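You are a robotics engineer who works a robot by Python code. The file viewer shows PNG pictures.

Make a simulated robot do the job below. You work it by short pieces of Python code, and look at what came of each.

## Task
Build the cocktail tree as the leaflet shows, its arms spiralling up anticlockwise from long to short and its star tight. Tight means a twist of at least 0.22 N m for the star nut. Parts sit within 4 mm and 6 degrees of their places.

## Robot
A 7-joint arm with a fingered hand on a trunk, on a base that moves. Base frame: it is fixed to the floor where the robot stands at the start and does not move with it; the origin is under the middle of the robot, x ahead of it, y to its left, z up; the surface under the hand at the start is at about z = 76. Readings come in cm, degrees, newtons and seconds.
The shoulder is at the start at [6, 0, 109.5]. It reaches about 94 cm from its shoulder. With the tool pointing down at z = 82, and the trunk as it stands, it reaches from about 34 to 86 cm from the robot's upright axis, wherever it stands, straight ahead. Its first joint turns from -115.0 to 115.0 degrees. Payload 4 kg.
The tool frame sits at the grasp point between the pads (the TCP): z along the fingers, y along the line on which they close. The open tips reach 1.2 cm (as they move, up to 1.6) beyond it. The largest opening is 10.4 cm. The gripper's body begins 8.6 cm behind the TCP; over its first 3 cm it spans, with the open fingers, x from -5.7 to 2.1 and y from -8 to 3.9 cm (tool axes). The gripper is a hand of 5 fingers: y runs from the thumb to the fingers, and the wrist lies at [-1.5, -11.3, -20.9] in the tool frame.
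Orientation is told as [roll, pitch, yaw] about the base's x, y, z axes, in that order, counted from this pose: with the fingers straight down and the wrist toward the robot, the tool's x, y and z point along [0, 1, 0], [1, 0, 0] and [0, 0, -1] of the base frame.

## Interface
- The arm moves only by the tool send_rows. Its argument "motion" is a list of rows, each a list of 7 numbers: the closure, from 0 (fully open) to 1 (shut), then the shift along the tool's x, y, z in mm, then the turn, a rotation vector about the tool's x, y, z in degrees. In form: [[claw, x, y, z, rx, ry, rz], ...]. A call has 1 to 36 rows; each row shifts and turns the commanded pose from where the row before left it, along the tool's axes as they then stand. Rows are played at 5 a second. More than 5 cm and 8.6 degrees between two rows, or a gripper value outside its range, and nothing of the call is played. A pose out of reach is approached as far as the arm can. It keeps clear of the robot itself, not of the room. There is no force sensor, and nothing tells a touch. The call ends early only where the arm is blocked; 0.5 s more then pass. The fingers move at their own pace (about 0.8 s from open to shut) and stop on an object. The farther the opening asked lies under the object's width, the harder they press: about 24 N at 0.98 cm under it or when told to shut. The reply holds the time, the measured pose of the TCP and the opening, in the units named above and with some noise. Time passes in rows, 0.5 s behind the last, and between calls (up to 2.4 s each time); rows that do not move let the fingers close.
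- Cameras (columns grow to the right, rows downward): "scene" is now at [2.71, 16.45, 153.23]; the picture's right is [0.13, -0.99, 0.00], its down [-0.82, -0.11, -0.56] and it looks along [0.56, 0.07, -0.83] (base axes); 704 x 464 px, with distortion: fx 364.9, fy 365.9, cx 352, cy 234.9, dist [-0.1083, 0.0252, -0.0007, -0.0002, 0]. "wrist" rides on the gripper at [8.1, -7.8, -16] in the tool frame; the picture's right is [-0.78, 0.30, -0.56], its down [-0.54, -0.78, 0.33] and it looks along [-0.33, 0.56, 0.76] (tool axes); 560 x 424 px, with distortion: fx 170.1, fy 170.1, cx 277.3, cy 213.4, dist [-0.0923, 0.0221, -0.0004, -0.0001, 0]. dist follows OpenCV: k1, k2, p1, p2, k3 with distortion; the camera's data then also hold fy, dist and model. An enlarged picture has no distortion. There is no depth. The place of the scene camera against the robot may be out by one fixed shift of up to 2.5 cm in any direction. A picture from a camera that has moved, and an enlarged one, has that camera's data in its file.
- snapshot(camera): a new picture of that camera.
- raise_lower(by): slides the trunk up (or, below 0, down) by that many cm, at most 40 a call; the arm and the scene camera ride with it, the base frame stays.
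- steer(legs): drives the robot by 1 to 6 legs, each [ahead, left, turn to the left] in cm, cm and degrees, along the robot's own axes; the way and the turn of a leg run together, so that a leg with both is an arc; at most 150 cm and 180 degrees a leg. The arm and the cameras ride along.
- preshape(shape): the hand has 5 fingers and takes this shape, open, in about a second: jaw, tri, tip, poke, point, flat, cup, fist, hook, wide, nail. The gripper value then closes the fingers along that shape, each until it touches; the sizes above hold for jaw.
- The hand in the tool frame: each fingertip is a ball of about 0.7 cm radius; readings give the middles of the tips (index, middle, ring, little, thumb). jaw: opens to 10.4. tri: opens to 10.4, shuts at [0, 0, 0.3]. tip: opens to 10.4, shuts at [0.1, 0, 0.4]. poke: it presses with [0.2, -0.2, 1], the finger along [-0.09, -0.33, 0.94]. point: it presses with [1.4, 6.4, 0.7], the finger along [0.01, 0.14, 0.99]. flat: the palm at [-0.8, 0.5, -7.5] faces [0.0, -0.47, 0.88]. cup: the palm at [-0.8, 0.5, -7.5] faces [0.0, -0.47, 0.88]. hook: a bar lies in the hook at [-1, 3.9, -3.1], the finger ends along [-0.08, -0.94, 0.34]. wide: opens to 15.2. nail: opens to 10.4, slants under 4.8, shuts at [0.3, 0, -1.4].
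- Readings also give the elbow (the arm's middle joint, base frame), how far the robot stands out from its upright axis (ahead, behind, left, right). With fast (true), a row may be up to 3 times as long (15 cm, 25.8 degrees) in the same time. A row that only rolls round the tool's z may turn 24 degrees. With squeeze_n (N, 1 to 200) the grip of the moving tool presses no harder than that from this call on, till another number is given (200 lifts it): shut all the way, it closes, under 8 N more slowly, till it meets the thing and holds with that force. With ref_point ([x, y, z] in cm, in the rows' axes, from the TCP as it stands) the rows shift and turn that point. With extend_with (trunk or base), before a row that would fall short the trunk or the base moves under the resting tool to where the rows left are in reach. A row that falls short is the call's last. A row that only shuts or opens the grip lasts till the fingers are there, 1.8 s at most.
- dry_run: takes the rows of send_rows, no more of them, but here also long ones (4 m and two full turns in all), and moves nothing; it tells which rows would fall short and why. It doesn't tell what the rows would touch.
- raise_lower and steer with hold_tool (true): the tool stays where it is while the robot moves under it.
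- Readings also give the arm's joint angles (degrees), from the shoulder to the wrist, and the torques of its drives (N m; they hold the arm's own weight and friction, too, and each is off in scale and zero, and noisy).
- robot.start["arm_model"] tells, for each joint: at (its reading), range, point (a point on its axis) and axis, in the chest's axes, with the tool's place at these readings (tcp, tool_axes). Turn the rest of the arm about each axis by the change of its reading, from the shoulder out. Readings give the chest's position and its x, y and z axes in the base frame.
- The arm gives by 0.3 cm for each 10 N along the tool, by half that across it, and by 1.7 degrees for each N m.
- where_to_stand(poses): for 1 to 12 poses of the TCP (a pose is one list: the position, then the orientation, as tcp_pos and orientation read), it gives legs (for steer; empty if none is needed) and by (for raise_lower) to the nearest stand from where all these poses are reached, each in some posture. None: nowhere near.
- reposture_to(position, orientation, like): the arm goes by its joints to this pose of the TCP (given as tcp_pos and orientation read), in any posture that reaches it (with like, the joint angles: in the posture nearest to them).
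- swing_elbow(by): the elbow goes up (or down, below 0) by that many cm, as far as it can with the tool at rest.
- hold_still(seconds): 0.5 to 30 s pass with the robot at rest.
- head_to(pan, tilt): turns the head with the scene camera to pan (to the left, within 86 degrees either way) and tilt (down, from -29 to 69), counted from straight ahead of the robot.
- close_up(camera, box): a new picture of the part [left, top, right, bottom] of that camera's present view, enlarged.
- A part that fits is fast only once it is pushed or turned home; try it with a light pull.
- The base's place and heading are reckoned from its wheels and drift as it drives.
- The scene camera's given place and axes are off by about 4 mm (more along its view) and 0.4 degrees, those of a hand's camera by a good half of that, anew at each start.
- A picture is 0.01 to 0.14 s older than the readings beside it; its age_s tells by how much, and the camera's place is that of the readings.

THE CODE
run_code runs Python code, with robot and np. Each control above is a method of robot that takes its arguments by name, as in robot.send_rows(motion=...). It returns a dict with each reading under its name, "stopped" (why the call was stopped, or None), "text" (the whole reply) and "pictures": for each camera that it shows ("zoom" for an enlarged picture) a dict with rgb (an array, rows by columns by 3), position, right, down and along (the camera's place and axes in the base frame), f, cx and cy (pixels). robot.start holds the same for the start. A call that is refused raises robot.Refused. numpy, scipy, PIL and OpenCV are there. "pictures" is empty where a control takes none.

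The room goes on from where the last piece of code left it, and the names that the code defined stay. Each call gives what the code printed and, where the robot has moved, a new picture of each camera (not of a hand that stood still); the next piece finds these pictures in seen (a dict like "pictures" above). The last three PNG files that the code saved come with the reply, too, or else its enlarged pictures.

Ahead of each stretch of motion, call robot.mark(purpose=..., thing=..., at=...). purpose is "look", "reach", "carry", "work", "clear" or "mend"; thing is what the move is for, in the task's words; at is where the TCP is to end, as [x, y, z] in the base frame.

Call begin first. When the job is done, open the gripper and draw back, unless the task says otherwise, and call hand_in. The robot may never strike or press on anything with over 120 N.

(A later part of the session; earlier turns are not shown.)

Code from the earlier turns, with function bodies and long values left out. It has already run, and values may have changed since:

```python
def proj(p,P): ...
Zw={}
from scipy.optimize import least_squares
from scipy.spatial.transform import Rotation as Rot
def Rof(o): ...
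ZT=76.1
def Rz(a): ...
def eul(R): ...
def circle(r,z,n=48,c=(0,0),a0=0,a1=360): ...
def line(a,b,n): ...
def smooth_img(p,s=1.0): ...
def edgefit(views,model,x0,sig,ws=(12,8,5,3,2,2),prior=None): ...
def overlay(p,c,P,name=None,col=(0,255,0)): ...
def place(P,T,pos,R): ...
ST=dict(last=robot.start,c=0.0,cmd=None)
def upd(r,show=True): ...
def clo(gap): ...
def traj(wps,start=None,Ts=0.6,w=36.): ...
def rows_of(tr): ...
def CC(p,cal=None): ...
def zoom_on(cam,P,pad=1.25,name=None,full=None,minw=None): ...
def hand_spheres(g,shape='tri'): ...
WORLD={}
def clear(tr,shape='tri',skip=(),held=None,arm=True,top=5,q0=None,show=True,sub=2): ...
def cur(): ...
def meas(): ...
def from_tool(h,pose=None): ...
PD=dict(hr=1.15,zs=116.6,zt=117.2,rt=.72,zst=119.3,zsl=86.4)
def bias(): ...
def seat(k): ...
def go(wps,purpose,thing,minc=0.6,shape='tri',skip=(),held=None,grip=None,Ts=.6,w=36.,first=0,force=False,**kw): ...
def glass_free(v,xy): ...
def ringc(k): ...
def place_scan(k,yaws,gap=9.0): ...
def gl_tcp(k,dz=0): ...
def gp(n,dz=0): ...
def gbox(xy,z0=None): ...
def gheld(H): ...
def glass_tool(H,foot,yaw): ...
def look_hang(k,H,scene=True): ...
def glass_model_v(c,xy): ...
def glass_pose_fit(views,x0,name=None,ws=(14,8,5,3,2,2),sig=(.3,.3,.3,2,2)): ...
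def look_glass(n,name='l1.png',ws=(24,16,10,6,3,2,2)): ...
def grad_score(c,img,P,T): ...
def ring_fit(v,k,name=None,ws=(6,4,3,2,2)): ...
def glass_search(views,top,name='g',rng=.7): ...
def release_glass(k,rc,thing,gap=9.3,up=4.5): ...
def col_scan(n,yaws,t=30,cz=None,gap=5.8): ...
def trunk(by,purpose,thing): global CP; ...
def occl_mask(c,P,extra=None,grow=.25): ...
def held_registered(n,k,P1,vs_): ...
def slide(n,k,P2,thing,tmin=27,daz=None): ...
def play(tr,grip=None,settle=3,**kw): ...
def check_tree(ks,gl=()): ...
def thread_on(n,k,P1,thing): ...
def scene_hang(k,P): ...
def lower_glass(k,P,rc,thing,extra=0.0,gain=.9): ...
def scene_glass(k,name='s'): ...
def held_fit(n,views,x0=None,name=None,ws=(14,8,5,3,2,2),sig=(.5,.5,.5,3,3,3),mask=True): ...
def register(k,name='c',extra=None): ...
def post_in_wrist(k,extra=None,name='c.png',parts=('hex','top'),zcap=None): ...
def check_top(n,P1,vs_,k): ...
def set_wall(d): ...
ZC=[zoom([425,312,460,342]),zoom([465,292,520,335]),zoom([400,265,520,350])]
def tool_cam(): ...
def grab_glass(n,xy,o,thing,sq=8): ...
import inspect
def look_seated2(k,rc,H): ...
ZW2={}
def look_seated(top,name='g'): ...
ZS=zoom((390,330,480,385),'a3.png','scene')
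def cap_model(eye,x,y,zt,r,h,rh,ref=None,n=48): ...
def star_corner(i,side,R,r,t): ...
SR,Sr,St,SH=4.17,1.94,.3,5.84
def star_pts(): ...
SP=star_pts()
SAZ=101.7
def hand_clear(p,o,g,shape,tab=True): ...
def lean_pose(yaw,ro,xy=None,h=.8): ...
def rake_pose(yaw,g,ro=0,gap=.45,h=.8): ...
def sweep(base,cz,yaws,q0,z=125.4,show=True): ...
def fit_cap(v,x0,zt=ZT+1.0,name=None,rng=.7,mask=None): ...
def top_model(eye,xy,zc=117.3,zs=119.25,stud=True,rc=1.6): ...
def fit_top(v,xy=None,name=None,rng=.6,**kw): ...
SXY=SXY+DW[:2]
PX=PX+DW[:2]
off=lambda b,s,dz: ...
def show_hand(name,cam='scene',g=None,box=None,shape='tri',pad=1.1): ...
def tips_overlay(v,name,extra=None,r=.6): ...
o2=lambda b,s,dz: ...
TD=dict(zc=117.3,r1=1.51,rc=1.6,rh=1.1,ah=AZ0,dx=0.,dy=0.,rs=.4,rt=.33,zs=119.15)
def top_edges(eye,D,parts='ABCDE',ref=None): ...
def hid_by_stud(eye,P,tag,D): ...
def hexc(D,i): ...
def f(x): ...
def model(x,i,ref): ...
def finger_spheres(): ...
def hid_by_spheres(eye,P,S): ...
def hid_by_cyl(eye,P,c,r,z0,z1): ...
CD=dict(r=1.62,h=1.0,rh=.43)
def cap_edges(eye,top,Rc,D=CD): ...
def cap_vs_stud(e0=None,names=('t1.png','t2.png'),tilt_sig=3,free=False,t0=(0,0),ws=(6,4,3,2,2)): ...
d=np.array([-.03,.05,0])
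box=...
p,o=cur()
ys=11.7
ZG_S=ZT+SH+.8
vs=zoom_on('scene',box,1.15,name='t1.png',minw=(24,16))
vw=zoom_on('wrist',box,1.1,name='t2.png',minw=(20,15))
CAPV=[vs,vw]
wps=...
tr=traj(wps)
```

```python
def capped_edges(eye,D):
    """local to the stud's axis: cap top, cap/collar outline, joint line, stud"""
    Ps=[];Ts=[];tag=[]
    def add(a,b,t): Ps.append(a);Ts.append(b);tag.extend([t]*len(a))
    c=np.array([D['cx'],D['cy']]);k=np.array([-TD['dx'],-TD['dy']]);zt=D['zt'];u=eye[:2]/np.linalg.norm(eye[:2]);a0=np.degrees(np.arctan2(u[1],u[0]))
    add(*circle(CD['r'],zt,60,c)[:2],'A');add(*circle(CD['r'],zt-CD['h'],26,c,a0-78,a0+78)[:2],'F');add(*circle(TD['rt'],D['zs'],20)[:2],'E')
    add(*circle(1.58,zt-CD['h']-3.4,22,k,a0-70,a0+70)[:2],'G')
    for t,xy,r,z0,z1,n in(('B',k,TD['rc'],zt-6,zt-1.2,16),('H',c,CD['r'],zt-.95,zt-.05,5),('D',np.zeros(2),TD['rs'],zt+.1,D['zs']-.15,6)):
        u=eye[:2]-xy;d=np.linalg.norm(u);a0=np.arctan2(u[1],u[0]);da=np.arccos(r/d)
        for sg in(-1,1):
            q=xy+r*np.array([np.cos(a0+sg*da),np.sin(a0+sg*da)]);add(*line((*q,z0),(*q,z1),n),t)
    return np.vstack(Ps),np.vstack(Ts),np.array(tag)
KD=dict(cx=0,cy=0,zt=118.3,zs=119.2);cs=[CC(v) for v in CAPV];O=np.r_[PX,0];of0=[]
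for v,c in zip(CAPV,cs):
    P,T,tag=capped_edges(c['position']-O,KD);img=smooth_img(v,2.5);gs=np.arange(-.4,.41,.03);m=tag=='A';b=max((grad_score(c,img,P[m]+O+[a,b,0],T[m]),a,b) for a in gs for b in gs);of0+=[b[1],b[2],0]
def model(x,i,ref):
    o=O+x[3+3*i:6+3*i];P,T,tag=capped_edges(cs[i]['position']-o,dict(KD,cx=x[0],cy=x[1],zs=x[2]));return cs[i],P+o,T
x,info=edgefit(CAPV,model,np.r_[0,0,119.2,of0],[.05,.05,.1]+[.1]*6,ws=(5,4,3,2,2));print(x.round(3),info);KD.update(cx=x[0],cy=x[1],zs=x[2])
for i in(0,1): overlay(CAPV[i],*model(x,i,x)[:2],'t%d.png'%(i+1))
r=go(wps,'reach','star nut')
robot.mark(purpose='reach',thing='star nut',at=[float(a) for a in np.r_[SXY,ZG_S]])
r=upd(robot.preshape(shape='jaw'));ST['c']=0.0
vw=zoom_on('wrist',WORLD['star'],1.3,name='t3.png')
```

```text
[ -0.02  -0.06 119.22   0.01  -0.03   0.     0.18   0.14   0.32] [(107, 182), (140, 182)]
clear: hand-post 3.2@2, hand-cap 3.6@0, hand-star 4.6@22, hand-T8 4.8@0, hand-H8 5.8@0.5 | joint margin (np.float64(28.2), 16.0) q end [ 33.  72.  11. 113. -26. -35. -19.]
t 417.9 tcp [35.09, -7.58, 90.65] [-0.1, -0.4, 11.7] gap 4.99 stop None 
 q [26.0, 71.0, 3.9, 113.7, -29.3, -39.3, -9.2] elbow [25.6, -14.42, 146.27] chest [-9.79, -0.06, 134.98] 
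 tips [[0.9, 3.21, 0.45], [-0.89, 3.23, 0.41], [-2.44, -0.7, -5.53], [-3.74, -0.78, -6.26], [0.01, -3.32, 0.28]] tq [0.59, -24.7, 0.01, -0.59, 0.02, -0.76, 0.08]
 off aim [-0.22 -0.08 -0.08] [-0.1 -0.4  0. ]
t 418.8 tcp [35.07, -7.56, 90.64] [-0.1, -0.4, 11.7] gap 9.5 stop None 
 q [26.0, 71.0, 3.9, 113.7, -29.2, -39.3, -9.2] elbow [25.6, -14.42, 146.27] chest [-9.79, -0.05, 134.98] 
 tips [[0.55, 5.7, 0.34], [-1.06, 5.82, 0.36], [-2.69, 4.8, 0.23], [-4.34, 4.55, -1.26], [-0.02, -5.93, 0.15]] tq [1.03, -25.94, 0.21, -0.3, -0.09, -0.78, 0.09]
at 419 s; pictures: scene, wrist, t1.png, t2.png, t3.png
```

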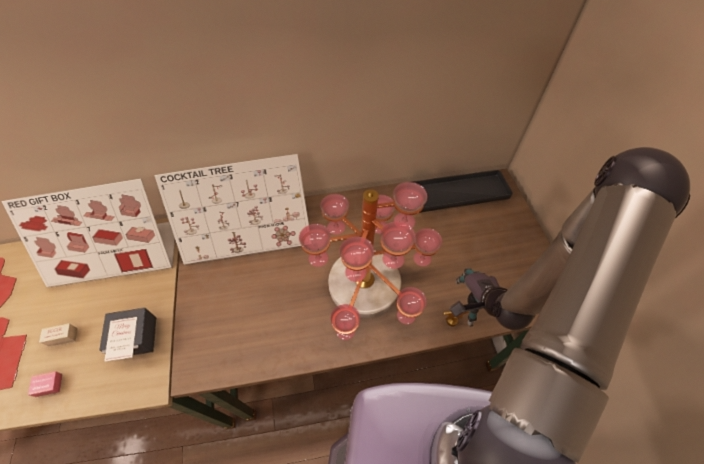

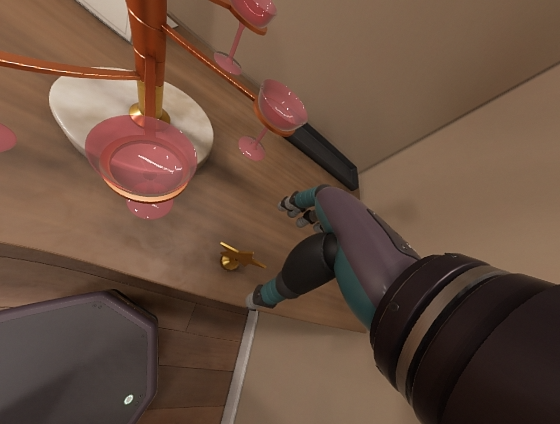

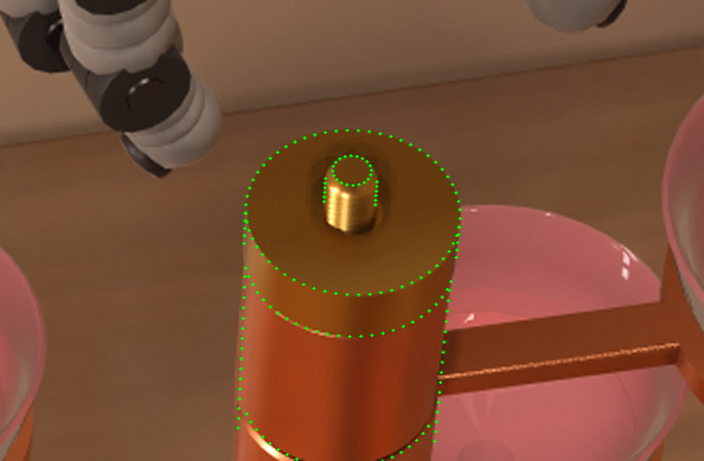

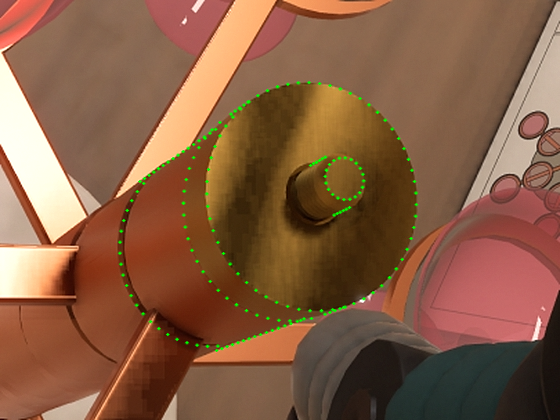

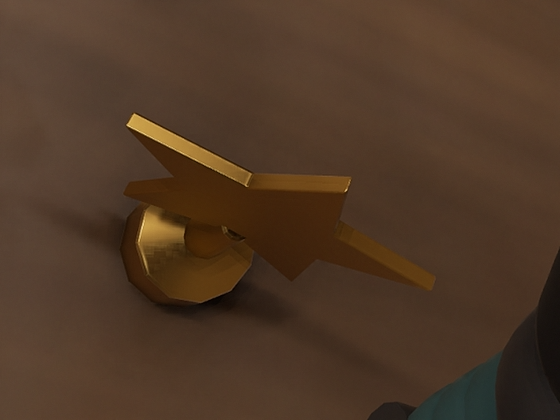

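```python
SD=dict(R=4.17,r=1.94,t=.3,H=5.84,rn=1.62,hn=1.35,ph=0.)
def in_poly(q,poly):
    x,y=q[:,0],q[:,1];ins=np.zeros(len(q),bool)
    for (x1,y1),(x2,y2) in zip(poly,np.roll(poly,-1,0)):
        ins^=((y1>y)!=(y2>y))&(x<(x2-x1)*(y-y1)/(y2-y1+1e-12)+x1)
    return ins
def hid_by_plate(e,P,D,grow=0.):
    poly=np.array([star_corner(i,0,D['R']+2*grow,D['r']+grow,0)[[0,2]] for i in range(10)])+[0,D['H']];h=np.zeros(len(P),bool)
    for y in np.linspace(-D['t']/2,D['t']/2,4):
        s=(y-P[:,1])/(e[1]-P[:,1]);q=P+s[:,None]*(e-P);h|=in_poly(q[:,[0,2]],poly)&(s>2e-4)
    return h
def star_edges(D,e=None):
    Ps=[];Ts=[];vis=[];tag=[]
    for sd in(1,-1):
        for i in range(10):
            A,B=[star_corner(j,sd,D['R'],D['r'],D['t'])+[0,0,D['H']] for j in(i,i+1)];a,b=line(A*.9+B*.1,A*.1+B*.9,9);Ps.append(a);Ts.append(b);tag+=['S']*9
            if e is not None:
                n=np.cross(B-A,[0,1,0]);n=n/np.linalg.norm(n)*np.sign(n@((A+B)/2-[0,A[1],D['H']]));v=(e-A)/np.linalg.norm(e-A)
                ok=(sd*v[1]>0)or(n@v>.05);vis+=list(ok&(abs(a[:,0])+np.maximum(a[:,2]-4.3,0)*9>.5)&~hid_by_plate(e,a+.02*n,D))
    V=lambda j,z:np.array([D['rn']*np.cos(np.radians(D['ph']+30*j)),D['rn']*np.sin(np.radians(D['ph']+30*j)),z])
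    for z,t in((0,'B'),(D['hn'],'T')):
        for j in range(12):
            A,B=V(j,z),V(j+1,z);a,b=line(A*.85+B*.15,A*.15+B*.85,4);Ps.append(a);Ts.append(b);tag+=[t]*4
            if e is not None:
                n=(A+B)*[1,1,0];n/=np.linalg.norm(n);v=(e-A)/np.linalg.norm(e-A);ok=n@v>(.04 if z==0 else -.35)
                vis+=list(ok&~hid_by_plate(e,a,D,.06)&~hid_by_cyl(e,a,np.zeros(2),.6,1.8,4.))
    return np.vstack(Ps),np.vstack(Ts),np.array(vis),np.array(tag)
views=[ZC[1],Zw['star'],vw,ZS,ZW2['a']];cs=[CC(v) for v in views];O=[np.r_[35.19,-7.45,ZT]]*5
of0=[];Ms=[]
for v,c,o in zip(views,cs,O):
    P,T,m,tag=star_edges(SD,Rz(SAZ).T@(c['position']-o));Ms.append(m);P,T=place(P[m],T[m],o,Rz(SAZ));img=smooth_img(v,2.5);gs=np.arange(-.5,.51,.04);b=max((grad_score(c,img,P+[a,b,0],T),a,b) for a in gs for b in gs);of0+=[b[1],b[2],0]
keys=list(SD);res=[]
for ph in(0,15):
    def model(x,i,ref):
        P,T,_,_=star_edges(dict(zip(keys,x)));return (cs[i],*place(P[Ms[i]],T[Ms[i]],O[i]+x[8+3*i:11+3*i],Rz(x[7])))
    x,info=edgefit(views,model,np.r_[[SD[k] for k in keys[:-1]],ph,SAZ,of0],[.1,.1,.03,.15,.1,.2,8,1]+[.1]*15,ws=(6,4,3,2,2));print(dict(zip(keys,x.round(3).tolist())),x[7:],info);res.append((sum(a for a,b in info),x))
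x=max(res,key=lambda a:a[0])[1];SD.update(zip(keys,x))
for j,i in enumerate((0,1,2)): overlay(views[i],*model(x,i,x)[:2],'t%d.png'%(j+1))
XS=x
```

```text
{'R': 4.162, 'r': 1.888, 't': 0.339, 'H': 5.774, 'rn': 1.595, 'hn': 1.38, 'ph': 0.289} [101.7    0.02  -0.03  -0.04  -0.16   0.05   0.06  -0.08  -0.03   0.09   0.04  -0.01  -0.03   0.16  -0.02   0.1 ] [(145, 171), (168, 178), (128, 167), (154, 178), (110, 175)]
{'R': 4.163, 'r': 1.889, 't': 0.338, 'H': 5.812, 'rn': 1.599, 'hn': 1.412, 'ph': 14.727} [101.7   -0.    -0.01  -0.04  -0.15   0.06   0.05  -0.09  -0.02   0.06   0.02   0.01  -0.02   0.15  -0.01   0.04] [(130, 171), (163, 178), (121, 167), (150, 178), (100, 175)]
at 419 s; pictures: t1.png, t2.png, t3.png
```

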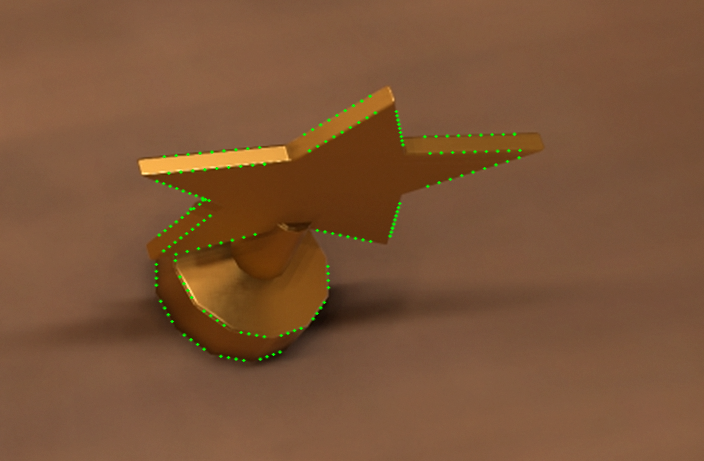

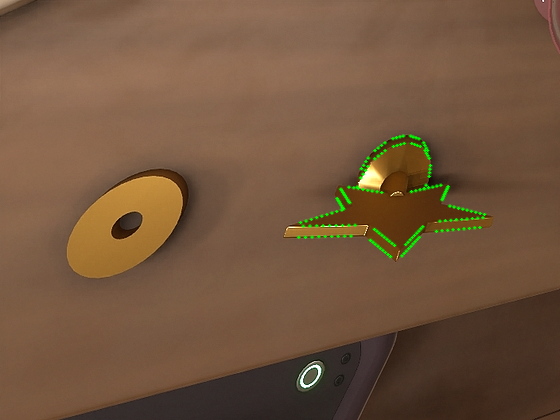

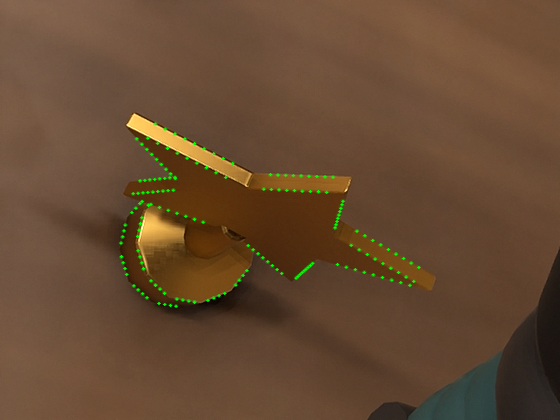

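```python
SD.update(t=.32,ph=0.,rn=1.6,hn=1.38,H=5.8)
def jaw_spheres(fing=None):
    T=np.array(ST['last']['fingertips']);g=max(0,T[0,1]-T[4,1]-1.4);S=hand_spheres(g,'jaw');S[:,3]*=.92;return S
def fit_star(views,p0,R0,sig=(.3,.3,.1,.5,.5,1.5),names=None,ws=(6,4,3,2,2),search=.4,occ=True,per=0.001):
    cs=[CC(v) for v in views];Ms=[];t,o=meas();t=.5*(t+tool_cam());S=jaw_spheres();S=np.c_[S[:,:3]@Rof(o).T+t,S[:,3]];of=[]
    P0,T0,_,_=star_edges(SD)
    for v,c in zip(views,cs):
        m=star_edges(SD,R0.T@(c['position']-p0))[2];P,T=place(P0,T0,p0,R0)
        if occ: m=m&~hid_by_spheres(c['position'],P,S)
        Ms.append(m)
        if search:
            img=smooth_img(v,2.5);gs=np.arange(-search,search+.01,.04);b=max((grad_score(c,img,P[m]+[a,b,0],T[m]),a,b) for a in gs for b in gs);of.append([b[1],b[2],0])
        else: of.append([0,0,0])
    of=np.array(of,float);mu=of.mean(0);piv=R0@[0,0,5.]
    def pose(x): D=Rot.from_rotvec(np.radians(x[3:6])).as_matrix();return p0+x[:3]+piv-D@piv,D@R0
    def model(x,i,ref): p,R=pose(x);return (cs[i],*place(P0[Ms[i]],T0[Ms[i]],p+x[6+3*i:9+3*i],R))
    x,info=edgefit(views,model,np.r_[mu,0,0,0,((of-mu)*(per>.01)).ravel()],list(sig)+[per]*3*len(views),ws=ws)
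    for i,n in enumerate(names or []): overlay(views[i],*model(x,i,x)[:2],n)
    p,R=pose(x);print('star base',p,'tilt',np.degrees(R[:2,2]),'az %.1f'%np.degrees(np.arctan2(R[1,0],R[0,0])),info);return p,R
ps,Rs=fit_star([vw],np.r_[SXY,ZT],Rz(SAZ),sig=(.3,.3,.1,.1,.1,1.5))
bc=tool_cam()-cur()[0];print(bc,bias())
g=np.r_[ps[:2]-bc[:2],ZT+SD['H']+.8+.1]-Rof((0,0,ys))@[0,-.03,0];og_s=(0.1,.4,ys)
r=go([(g+[0,0,4],og_s,clo(5.5),10),(g,og_s,clo(3.0),7)],'reach','star nut',shape='jaw',Ts=.4)
vw=zoom_on('wrist',WORLD['star'],1.3);ps,Rs=fit_star([vw],ps,Rs,sig=(.3,.3,.1,.1,.1,1.5),names=['t1.png'])
Rt=Rof(meas()[1]);print('star centre in tool',Rt.T@(ps+[0,0,SD['H']]-tool_cam()),'plate normal in tool',Rt.T@Rs[:,1]);tips_overlay(vw,'t2.png')
```

```text
code64:5: RuntimeWarning: Mean of empty slice.
  return np.minimum(np.linalg.norm(f(uv+2.5*n)-f(uv-2.5*n),axis=1),25).mean()
numpy/_core/_methods.py:144: RuntimeWarning: invalid value encountered in scalar divide
  ret = ret.dtype.type(ret / rcount)
star base [34.91 -7.9  76.09] tilt [0. 0.] az 101.7 [(0, 0)]
[-0.02 -0.09 -0.02] (array([-0.24, -0.06, -0.09]), array([-0.1, -0.4,  0. ]))
clear: hand-star 0.9@7, hand-table 5.6@7, hand-H2 7.1@0, hand-H1 7.6@7, hand-T2 7.7@0 | joint margin (np.float64(38.6), 0.0) q end [ 26.  84.   3. 103. -29. -41. -10.]
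t 421.1 tcp [35.09, -8.04, 82.83] [0.0, 0.3, 11.7] gap 2.95 stop None 
 q [25.7, 84.2, 2.9, 103.0, -29.3, -41.3, -10.0] elbow [27.26, -15.11, 138.64] chest [-9.79, -0.06, 134.98] 
 tips [[0.58, 2.15, 0.4], [-1.02, 2.23, 0.4], [-2.71, 2.36, 0.04], [-4.28, 2.45, -1.18], [0.0, -2.11, 0.28]] tq [0.94, -26.6, 0.11, 0.09, -0.07, -0.71, 0.12]
 off aim [ 0.13 -0.24  0.04] [-0.1 -0.1  0. ]
star base [34.51 -8.3  76.09] tilt [0. 0.] az 101.7 [(0, 0)]
star centre in tool [-0.08 -0.7   1.04] plate normal in tool [-0.   -1.    0.01]
at 421 s; pictures: scene, wrist, t1.png, t2.png
```

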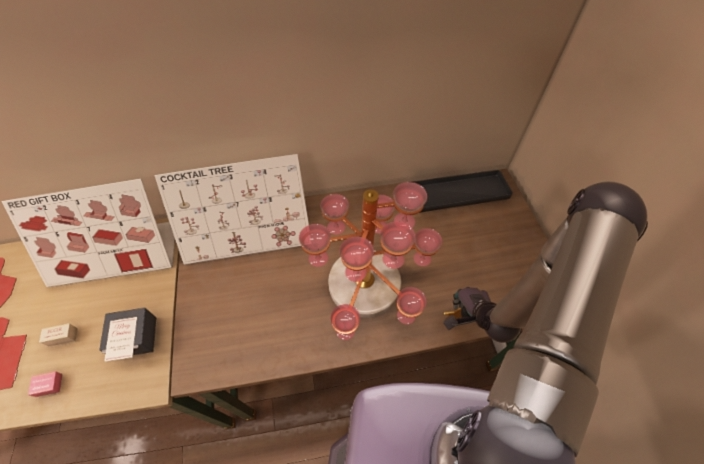

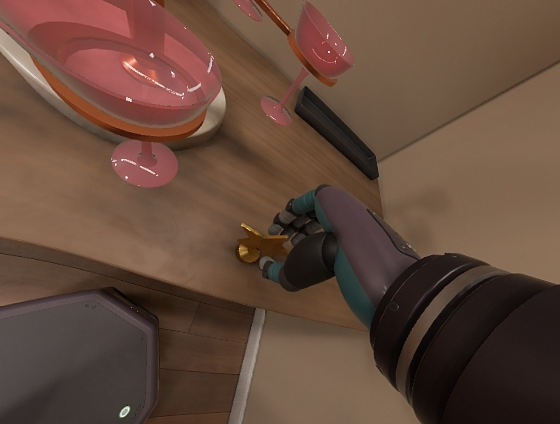

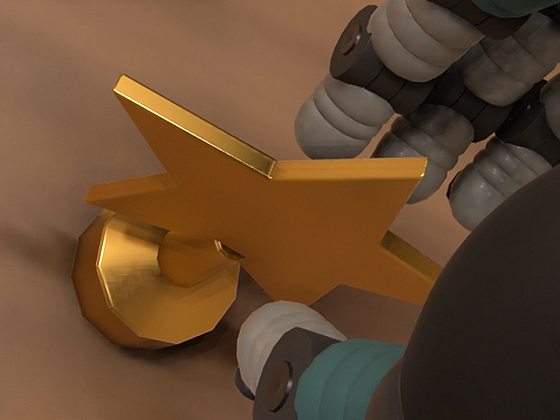

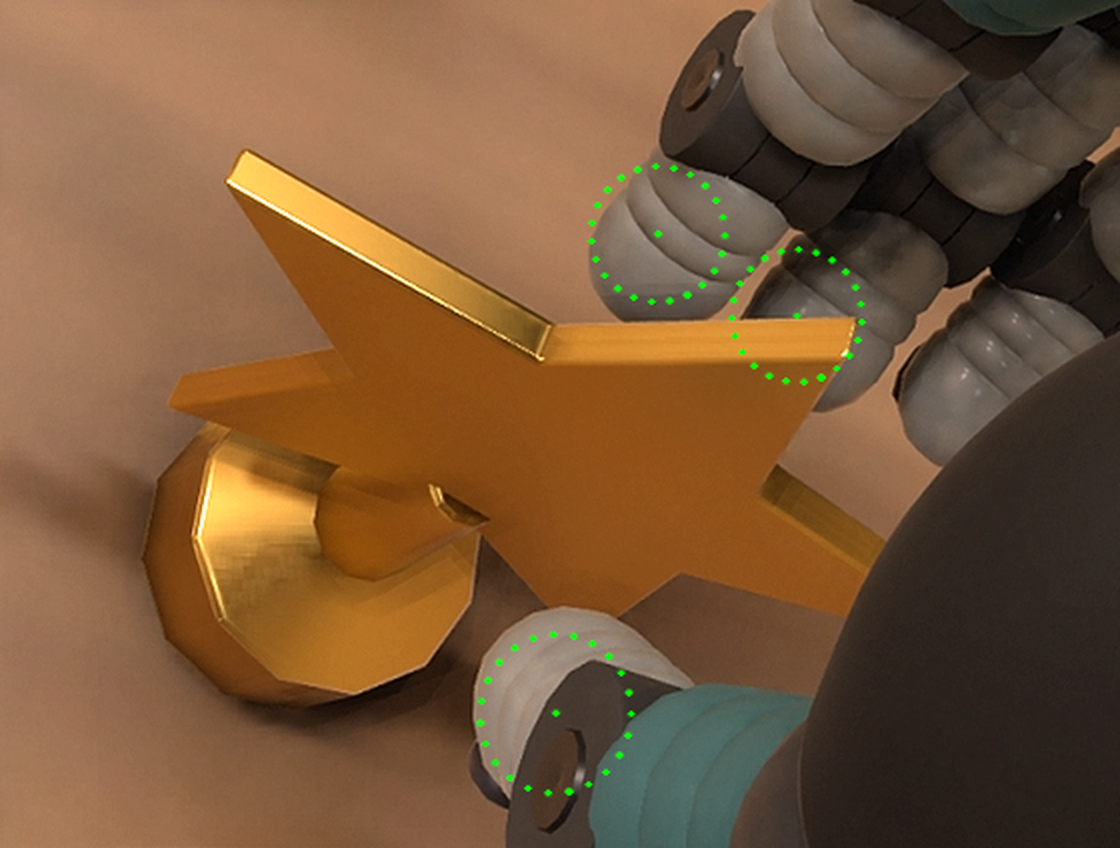

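```python
def jaw_spheres(fing=None):
    T=np.array(ST['last']['fingertips']);g=max(0,T[0,1]-T[4,1]-1.4);S=hand_spheres(g,'jaw');S=S[S[:,0]<3];S[:,3]*=1.02;return S
ps,Rs=fit_star([vw],np.r_[35.15,-7.5,ZT],Rz(SAZ),sig=(.3,.3,.1,.1,.1,1.5),names=['t1.png'])
Rt=Rof(meas()[1]);sc=Rt.T@(ps+[0,0,SD['H']]-tool_cam());print('star centre in tool',sc,'plate normal in tool',Rt.T@Rs[:,1],tool_cam()-cur()[0])
```

```text
star base [35.22 -7.58 76.22] tilt [0.02 0.03] az 101.6 [(133, 167)]
star centre in tool [0.48 0.14 0.91] plate normal in tool [ 0. -1.  0.] [ 0.22 -0.28  0.14]
at 421 s; pictures: t1.png
```

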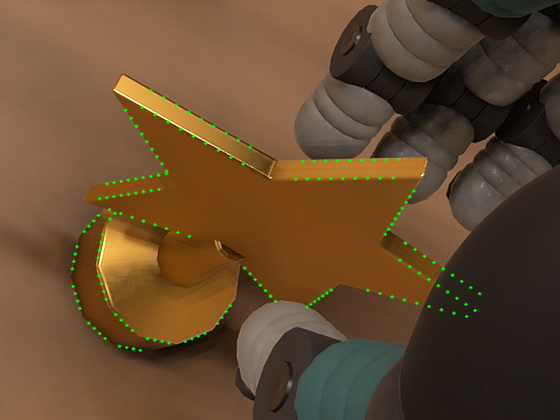

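```python
p,o=cur();g=p+Rof(o)@[sc[0],sc[1]-.02,.08]
r=go([(g,o,clo(1.6),3)],'reach','star nut',shape='jaw',Ts=.4,skip=('star',),grip=1.0,squeeze_n=15)
vw=zoom_on('wrist',WORLD['star'],1.3);ps,Rs=fit_star([vw],ps,Rs,sig=(.3,.3,.1,1.5,1.5,3),names=['t1.png'])
Rt=Rof(meas()[1]);sc=Rt.T@(ps+Rs@[0,0,SD['H']]-tool_cam());print('star centre in tool',sc,'axes in tool',Rt.T@Rs);tips_overlay(vw,'t2.png')
```

```text
clear: hand-table 5.5@3, hand-H1 7.3@3, hand-T1 8.7@3, hand-H2 10.0@3, hand-T2 11.0@3 | joint margin (np.float64(48.9), 3.0) q end [ 25.  84.   3. 103. -28. -41. -10.]
t 424.7 tcp [35.04, -7.25, 82.76] [0.0, 0.3, 11.7] gap 0.0 stop None 
 q [24.9, 84.5, 3.0, 103.1, -28.2, -41.6, -10.4] elbow [27.38, -14.73, 138.52] chest [-9.77, -0.06, 134.98] 
 tips [[0.47, 0.78, 0.39], [-1.11, 0.52, 0.35], [-2.73, 0.08, 0.08], [-4.21, 0.21, -1.19], [0.1, -0.61, 0.24]] tq [0.62, -26.41, 0.38, 0.2, -0.04, -0.91, 0.08]
 off aim [0.06 0.05 0.05] [-0.1 -0.1  0. ]
star base [34.84 -7.77 76.23] tilt [-0.15  0.44] az 100.1 [(43, 132)]
star centre in tool [-0.24 -0.25  0.75] axes in tool [[ 1.    0.03  0.01]
 [ 0.03 -1.   -0.01]
 [ 0.01  0.01 -1.  ]]
at 425 s; pictures: scene, wrist, t1.png, t2.png
```

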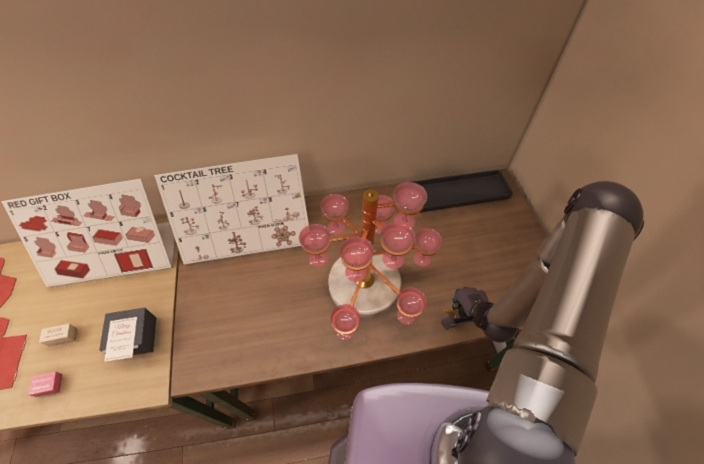

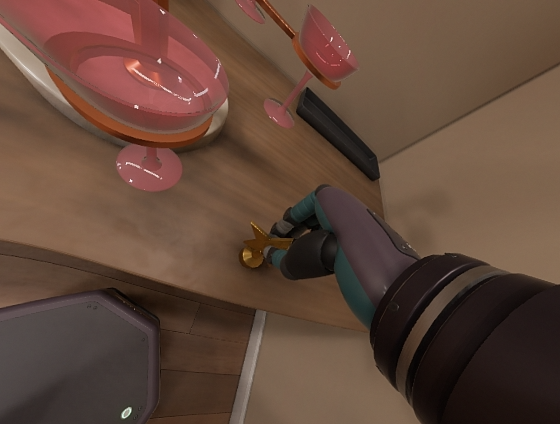

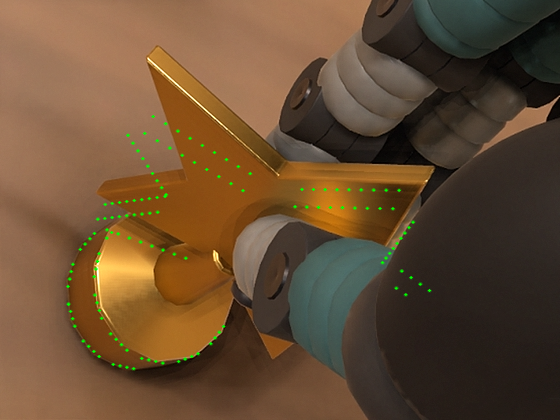

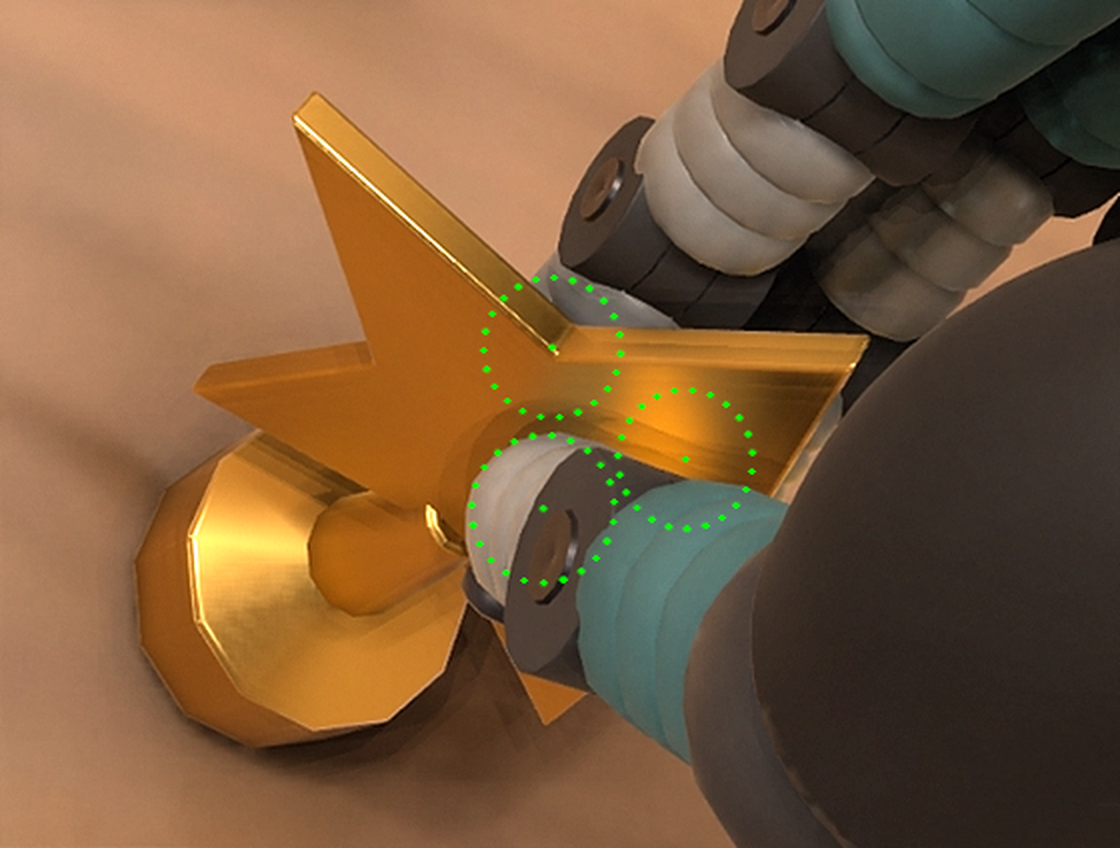

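```python
def star_search(views,p0,R0,azs,rng=.4,tilts=((0,0),)):
    cs=[CC(v) for v in views];imgs=[smooth_img(v,3.) for v in views];P0,T0,_,_=star_edges(SD);t,o=meas();t=.5*(t+tool_cam());S=jaw_spheres();S=np.c_[S[:,:3]@Rof(o).T+t,S[:,3]];best=(-1,)
    piv=R0@[0,0,6.3];gs=np.arange(-rng,rng+.01,.08)
    for a in azs:
        R=R0@Rz(a);Ms=[star_edges(SD,R.T@(c['position']-p0))[2]&~hid_by_spheres(c['position'],place(P0,T0,p0,R)[0],S) for c in cs]
        for tl in tilts:
            D=Rot.from_rotvec(np.radians([*tl,0])).as_matrix();p=p0+piv-D@piv;P,T=place(P0,T0,p,D@R);sc=0;of=[]
            for c,im,m in zip(cs,imgs,Ms):
                if m.sum()<8: continue
                b=max((grad_score(c,im,P[m]+[u,w,0],T[m]),u,w) for u in gs for w in gs);sc+=b[0];of.append([b[1],b[2],0])
            if sc>best[0]: best=(sc,p+np.mean(of,0),D@R,a,tl)
    print('search',round(best[0],1),best[3:]);return best[1],best[2]
p1,R1=star_search([vw],np.r_[35.1,-7.5,76.2],Rz(SAZ),np.arange(-22,3,2.))
ps,Rs=fit_star([vw],p1,R1,sig=(.3,.3,.15,2.5,2.5,3),names=['t1.png'],ws=(10,6,4,3,2,2),search=0)
Rt=Rof(meas()[1]);sc=Rt.T@(ps+Rs@[0,0,SD['H']]-tool_cam());print('star centre in tool',sc,'axes in tool',Rt.T@Rs)
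```

```text
search 16.9 (np.float64(-18.0), (0, 0))
star base [34.83 -7.75 76.26] tilt [0.66 0.12] az 84.3 [(71, 131)]
star centre in tool [-0.26 -0.19  0.72] axes in tool [[ 0.95  0.3  -0.  ]
 [ 0.3  -0.95  0.01]
 [ 0.   -0.01 -1.  ]]
at 425 s; pictures: t1.png
```

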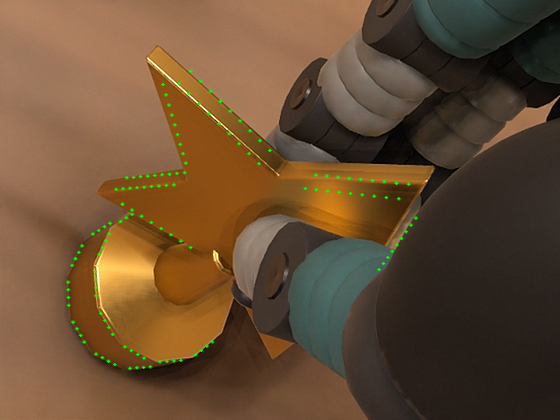

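```python
def star_pnp(v,ob,p0,R0):
    c=CC(v)
    def pose(x): return p0+x[:3],Rot.from_rotvec(np.radians(x[3:])).as_matrix()@R0
    def f(x):
        p,R=pose(x);return np.r_[np.concatenate([proj(c,p+R@(star_corner(i,s,SD['R'],SD['r'],SD['t'])+[0,0,SD['H']]))-[u,w] for i,s,u,w in ob]),x[:3]/.5]
    s=least_squares(f,np.zeros(6));p,R=pose(s.x);print('pnp',p,np.degrees(R[:2,2]),np.degrees(np.arctan2(R[1,0],R[0,0])),'rms',np.sqrt(np.mean(s.fun**2)));return p,R
ob=[(2,1,148,60),(2,-1,157.5,46.5),(1,1,278.5,177.5),(1,-1,286.5,162.5),(0,1,426,183),(0,-1,434,167.5),(3,1,187,181.5),(4,1,97.5,194.5),(4,-1,104,183.5),(6,1,272.5,362)]
p1,R1=star_pnp(vw,ob,ps,Rs)
ps,Rs=fit_star([vw],p1,R1,sig=(.3,.3,.3,2.5,2.5,3),names=['t1.png'],ws=(4,3,2,2),search=0)
Rt=Rof(meas()[1]);sc=Rt.T@(ps+Rs@[0,0,SD['H']]-tool_cam());print('star centre in tool',sc,'axes in tool',Rt.T@Rs)
```

```text
pnp [34.75 -7.81 76.24] [2.49 1.3 ] 86.99585366249873 rms 0.7149997375739133
star base [34.78 -7.75 76.32] tilt [2.15 1.43] az 87.1 [(111, 132)]
star centre in tool [-0.15 -0.06  0.67] axes in tool [[ 0.97  0.25  0.02]
 [ 0.25 -0.97  0.04]
 [ 0.03 -0.03 -1.  ]]
at 425 s; pictures: t1.png
```

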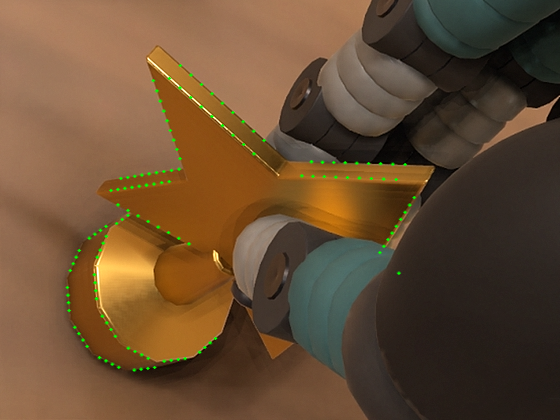

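```python
WORLD.pop('star');HS=(Rt.T@(ps-tool_cam()),Rt.T@Rs);print(HS)
def star_tool(HS,base,yaw):
    R=Rof((0,0,yaw));v=np.cross(R@HS[1][:,2],[0,0,1]);R=Rot.from_rotvec(v).as_matrix()@R;return np.array(base)-R@HS[0],eul(R)
sheld=SP[::4]@HS[1].T+HS[0]
ph,oh=star_tool(HS,np.r_[PX+[.17,-.05],119.22+2.2+.2],118);p,o=cur();print(ph,oh)
r=go([(p+[0,0,2.5],o,None,6),((35.5,-8,104),(0,0,20),None,20),((38,-6,124),(oh[0],oh[1],55),None,20),((42,9,132),(oh[0],oh[1],92),None,18),(ph+[0,0,2],oh,None,14),(ph,oh,None,6)],'carry','star nut',shape='jaw',held=sheld,w=33)
box=np.array([np.r_[PX,115.5],np.r_[PX,131.5],np.r_[PX+[4,4],127],np.r_[PX-[4,4],127],np.r_[PX+[4,-4],127],np.r_[PX-[4,-4],127]])
vs=zoom_on('scene',box,1.0,name='t1.png');vw=zoom_on('wrist',box,1.0,name='t2.png',minw=(20,15))
```

```text
(array([-0.25, -0.27,  6.46]), array([[ 0.97,  0.25,  0.02],
       [ 0.25, -0.97,  0.04],
       [ 0.03, -0.03, -1.  ]]))
[ 44.04  19.3  128.09] [  0.97  -2.1  117.98]
clear: held-post 2.5@27, held-cap 3.3@27, held-T8 4.5@27, hand-table 5.5@0, held-H8 6.5@27 | joint margin (np.float64(17.3), 23.0) q end [ -11.   42.   -2.   69. -142.  -86.   63.]
t 431.2 tcp [43.93, 19.44, 127.92] [0.8, -1.8, 117.7] gap 0.0 stop None 
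 q [-4.9, 41.4, 8.5, 70.2, -148.5, -82.7, 66.2] elbow [19.36, 1.46, 161.28] chest [-9.72, 0.17, 135.02] 
 tips [[0.46, 0.75, 0.4], [-1.13, 0.48, 0.38], [-2.76, 0.21, 0.23], [-4.21, 0.21, -1.19], [0.03, -0.71, 0.2]] tq [1.33, -29.81, 0.38, -6.38, 1.08, -0.36, 0.09]
 off aim [-0.11  0.14 -0.17] [-0.17  0.3  -0.28]
at 431 s; pictures: scene, wrist, t1.png, t2.png
```

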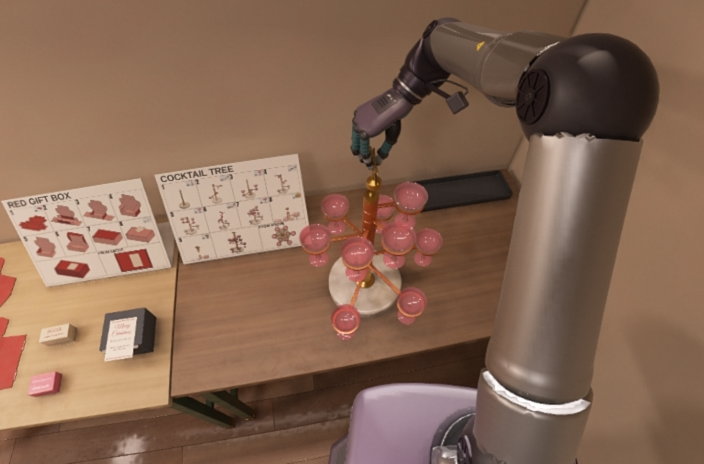

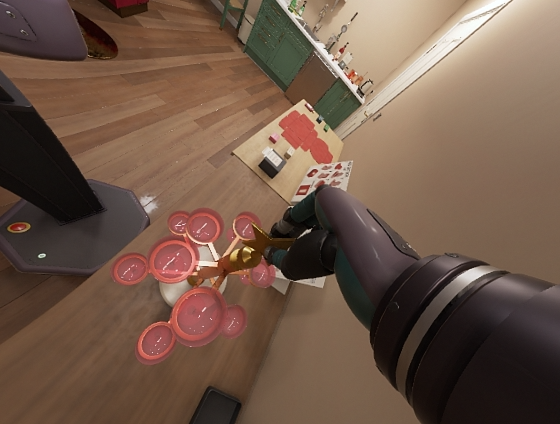

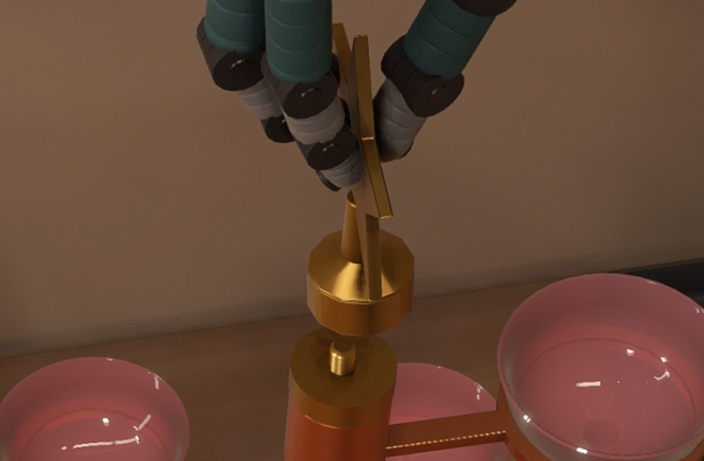

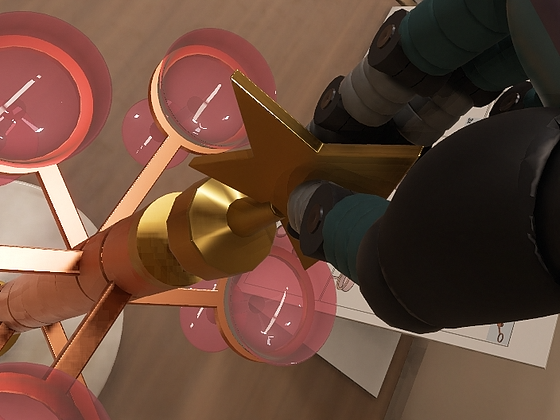

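```python
def star_vs_stud(p0,R0,names=('t1.png','t2.png'),search=.32,fix_xy=False,ws=(6,4,3,2,2),held=True,cams=('scene','wrist'),sig=(.3,.3,.3,2,2,3)):
    """p0: nut's bottom middle relative to (stud axis, cap top)"""
    t,o=meas();t=.5*(t+tool_cam());S=jaw_spheres();S=np.c_[S[:,:3]@Rof(o).T+t,S[:,3]];O=np.r_[PX+[.08,0],0];Z=np.array([0,0,KD['zt']])
    P0,T0,_,tg=star_edges(SD);Pw=place(P0,T0,O+Z+p0,R0)[0];box=np.vstack([Pw,O+[0,0,115.]]);vs=[zoom_on(cam,box,1.08,minw=(20,15)) for cam in cams];cs=[CC(v) for v in vs];Ms=[];offs=[];es=[];n=len(vs)
    for v,c in zip(vs,cs):
        eye=c['position'];P,T,tag=capped_edges(eye-O,KD);b0=O+Z+p0;P=P+O
        m=~hid_by_cyl(eye,P,b0,1.72,b0[2]-.03,b0[2]+1.5)&~hid_by_spheres(eye,P,S)&~hid_by_plate(R0.T@(eye-b0),(P-b0)@R0,SD,.15)&(P[:,2]<b0[2]+.01)
        img=smooth_img(v,2.5);gs=np.arange(-.4,.41,.04);b=max((grad_score(c,img,P[m]+[a,b,0],T[m]),a,b) for a in gs for b in gs);offs.append([b[1],b[2],0])
        m2=star_edges(SD,R0.T@(eye-b0))[2]&~hid_by_spheres(eye,Pw,S);P,T=place(P0[m2],T0[m2],b0+offs[-1],R0);b2=(0,0,0)
        if search: gs=np.arange(-search,search+.01,.04);b2=max((grad_score(c,img,P+[a,b,0],T),a,b) for a in gs for b in gs)
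        es.append(np.r_[b2[1:],0]);Ms.append((m,m2))
    def pose(x): return p0+x[:3],Rot.from_rotvec(np.radians(x[3:6])).as_matrix()@R0
    def mk(shared):
        def model(x,i,ref):
            c=cs[i];o=O+x[6+3*i:9+3*i];P,T,tag=capped_edges(c['position']-o,KD);p,R=pose(x);m,m2=Ms[i]
            P2,T2=place(P0[m2],T0[m2],o+Z+p+(0 if shared else x[6+3*n+3*i:9+3*n+3*i]),R);return c,np.vstack([P[m]+o,P2]),np.vstack([T[m],T2])
        return model
    em=np.mean(es,0);x0=np.r_[em,0,0,0,np.ravel(offs)]
    if n==2 and search:
        x,info=edgefit(vs,mk(False),np.r_[x0,es[0]-em,es[1]-em],list(sig)+[.15]*6+[.1]*6,ws=ws);rays=[]
        for i in range(2):
            q=x[:3]+x[12+3*i:15+3*i];d=O+Z+p0-cs[i]['position'];d/=np.linalg.norm(d);rays.append((q,np.eye(3)-np.outer(d,d)))
        X=np.linalg.solve(sum(M for q,M in rays)+.02*np.eye(3),sum(M@q for q,M in rays)+.02*x[:3]);x0=x[:12].copy();x0[:3]=X;ws=(4,3,2,2)
    model=mk(True);x,info=edgefit(vs,model,x0,list(sig)+[.15]*3*n,ws=ws)
    for i in range(n): overlay(vs[i],*model(x,i,x)[:2],names[i])
    p,R=pose(x);print('nut bottom (from stud axis, over cap)',p.round(3),'tilt',np.degrees(R[:2,2]),'az %.1f'%np.degrees(np.arctan2(R[1,0],R[0,0])),'post offs',x[6:],info);ST['sv']=vs;ST['soff']=x[6:].reshape(-1,3)+O-np.r_[PX,0];return p,R
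p0,R0=from_tool(HS);print(p0,np.degrees(R0[:2,2]))
pn,Rn=star_vs_stud(p0-np.r_[PX,KD['zt']],R0)
sweep((-9.9,0,0),135,range(110,-80,-10),ST['last']['joint angles'],z=125.7);
print([l for l in ST['last']['text'].split('\n') if 'allow' in l])
```

```text
[ 44.1   19.45 121.45] [-0.29  0.19]
nut bottom (from stud axis, over cap) [ 0.24 -0.16  3.04] tilt [-0.82 -1.81] az -166.9 post offs [-0.16  0.04 -0.    0.14  0.27  0.15] [(8, 21), (71, 266)]
90 [ 21. 113.  60.  86. -81. -99. 127.] e 0.0 m 16 [ 26. -12. 121.]
60 [  15.  124.   76.   79.  -84. -104.  101.] e 0.0 m 11 [ 24.  -8. 115.]
30 [   4.  130.   93.   66.  -91. -113.   81.] e 0.0 m 2 [ 23.  -2. 113.]
0 [ -12.  136.  128.   48. -113. -115.   66.] e 2.1 m 0 [ 20.   5. 110.]
-30 [ -23.  128.  147.   24. -126. -115.   52.] e 14.2 m 0 [ 21.  11. 113.]
-60 [ -34.  110.  141.    2. -111. -115.   47.] e 30.4 m 0 [ 23.  18. 123.]
["joints allow a turn about the tool's z of: [100.0, -60.0]"]
at 431 s; pictures: t1.png, t2.png
```

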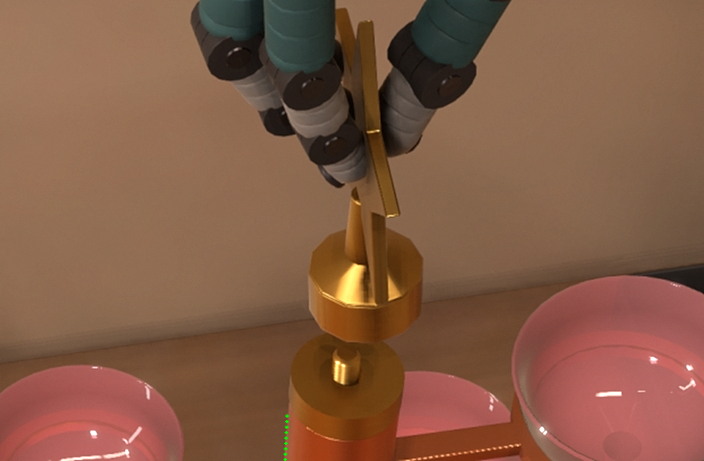

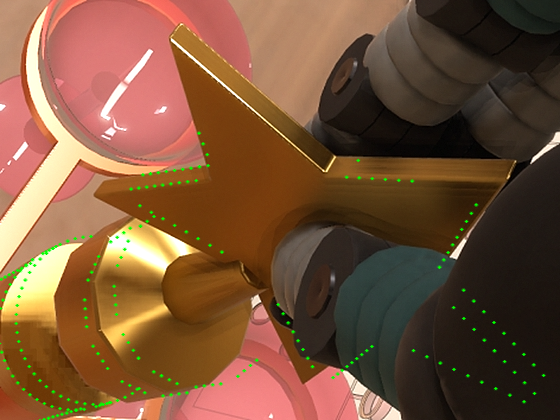

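```python
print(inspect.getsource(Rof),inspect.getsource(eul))
R0=np.array([[0,1,0],[1,0,0],[0,0,-1.]]).T
print(Rof((0,0,0)),eul(Rof((3,-2,118))),tool_cam(),meas())
import builtins
def used_globals(f): return set(n for n in f.__code__.co_names if n in globals() and not callable(globals()[n]) and not inspect.ismodule(globals()[n]))
U={}
for k,f in list(globals().items()):
    if inspect.isfunction(f) and f.__code__.co_filename.startswith('code'):
        for n in used_globals(f): U.setdefault(n,[]).append(k)
print({k:v[:4] for k,v in U.items()})
```

```text
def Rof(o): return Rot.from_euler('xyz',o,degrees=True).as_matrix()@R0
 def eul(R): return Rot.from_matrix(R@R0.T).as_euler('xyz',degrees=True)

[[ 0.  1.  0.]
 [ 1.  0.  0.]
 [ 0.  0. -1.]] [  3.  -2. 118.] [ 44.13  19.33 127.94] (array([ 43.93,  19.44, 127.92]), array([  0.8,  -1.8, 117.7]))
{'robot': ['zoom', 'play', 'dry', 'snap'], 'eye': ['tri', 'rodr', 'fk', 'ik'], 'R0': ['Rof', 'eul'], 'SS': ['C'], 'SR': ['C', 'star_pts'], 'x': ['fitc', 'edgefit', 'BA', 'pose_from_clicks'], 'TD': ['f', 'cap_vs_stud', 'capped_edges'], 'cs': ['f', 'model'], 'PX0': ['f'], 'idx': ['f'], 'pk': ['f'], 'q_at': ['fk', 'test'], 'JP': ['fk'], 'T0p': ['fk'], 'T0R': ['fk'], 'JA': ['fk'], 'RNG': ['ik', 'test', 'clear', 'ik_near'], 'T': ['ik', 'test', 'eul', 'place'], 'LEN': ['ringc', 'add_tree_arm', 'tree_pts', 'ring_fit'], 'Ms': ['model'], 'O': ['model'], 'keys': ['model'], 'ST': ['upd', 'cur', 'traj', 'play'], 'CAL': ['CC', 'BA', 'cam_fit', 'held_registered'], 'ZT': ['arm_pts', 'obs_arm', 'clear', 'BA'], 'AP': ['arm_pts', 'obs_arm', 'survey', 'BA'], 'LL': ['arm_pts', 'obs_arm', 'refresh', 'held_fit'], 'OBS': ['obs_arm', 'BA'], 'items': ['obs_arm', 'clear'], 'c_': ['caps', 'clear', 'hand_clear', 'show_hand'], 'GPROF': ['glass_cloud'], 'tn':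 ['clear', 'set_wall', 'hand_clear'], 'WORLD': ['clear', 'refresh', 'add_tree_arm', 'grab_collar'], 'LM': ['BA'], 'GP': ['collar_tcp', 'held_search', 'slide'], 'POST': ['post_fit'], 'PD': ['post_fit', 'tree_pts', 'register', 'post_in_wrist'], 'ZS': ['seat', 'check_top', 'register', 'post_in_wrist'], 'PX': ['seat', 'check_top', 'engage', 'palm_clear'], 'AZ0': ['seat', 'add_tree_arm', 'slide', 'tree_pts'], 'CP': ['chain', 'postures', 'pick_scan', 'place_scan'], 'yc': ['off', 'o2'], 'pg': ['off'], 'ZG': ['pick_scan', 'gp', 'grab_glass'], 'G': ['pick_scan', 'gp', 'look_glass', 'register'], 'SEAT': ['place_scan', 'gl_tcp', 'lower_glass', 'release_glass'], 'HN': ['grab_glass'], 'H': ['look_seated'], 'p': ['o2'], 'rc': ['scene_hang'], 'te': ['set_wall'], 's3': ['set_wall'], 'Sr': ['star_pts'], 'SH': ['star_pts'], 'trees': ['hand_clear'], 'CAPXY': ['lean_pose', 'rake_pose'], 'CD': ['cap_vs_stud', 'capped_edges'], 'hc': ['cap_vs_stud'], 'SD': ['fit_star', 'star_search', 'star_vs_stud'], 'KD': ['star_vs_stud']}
at 431 s; pictures: none, as the robot has not moved
```

```python
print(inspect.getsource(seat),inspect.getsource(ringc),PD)
ZSpic=ZS;ZS=86.6;print(ringc(7))
pa,Ra=from_tool(HS);print(pa,np.degrees(Ra[:2,2]))
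pn,Rn=star_vs_stud(pa-np.r_[PX,KD['zt']],Ra)
sweep((-9.9,0,0),135,range(110,-80,-10),ST['last']['joint angles'],z=125.7);
```

```text
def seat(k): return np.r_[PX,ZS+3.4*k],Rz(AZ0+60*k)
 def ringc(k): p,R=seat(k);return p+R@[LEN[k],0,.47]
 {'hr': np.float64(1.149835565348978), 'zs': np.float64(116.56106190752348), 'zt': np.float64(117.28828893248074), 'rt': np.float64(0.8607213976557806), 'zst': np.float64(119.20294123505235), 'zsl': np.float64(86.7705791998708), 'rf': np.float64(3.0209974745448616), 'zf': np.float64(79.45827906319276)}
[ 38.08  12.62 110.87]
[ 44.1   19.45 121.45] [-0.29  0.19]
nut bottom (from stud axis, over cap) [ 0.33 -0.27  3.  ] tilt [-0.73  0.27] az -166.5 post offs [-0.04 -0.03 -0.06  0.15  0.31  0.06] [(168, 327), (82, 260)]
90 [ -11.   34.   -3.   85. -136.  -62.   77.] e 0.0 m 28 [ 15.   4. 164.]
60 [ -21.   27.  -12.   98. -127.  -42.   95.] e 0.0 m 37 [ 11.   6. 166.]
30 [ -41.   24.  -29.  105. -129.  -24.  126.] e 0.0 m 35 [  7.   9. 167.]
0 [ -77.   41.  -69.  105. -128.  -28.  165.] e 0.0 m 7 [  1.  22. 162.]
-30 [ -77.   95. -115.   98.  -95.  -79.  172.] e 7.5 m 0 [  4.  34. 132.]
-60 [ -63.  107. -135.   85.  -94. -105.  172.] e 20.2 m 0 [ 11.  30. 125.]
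at 431 s; pictures: t1.png, t2.png
```

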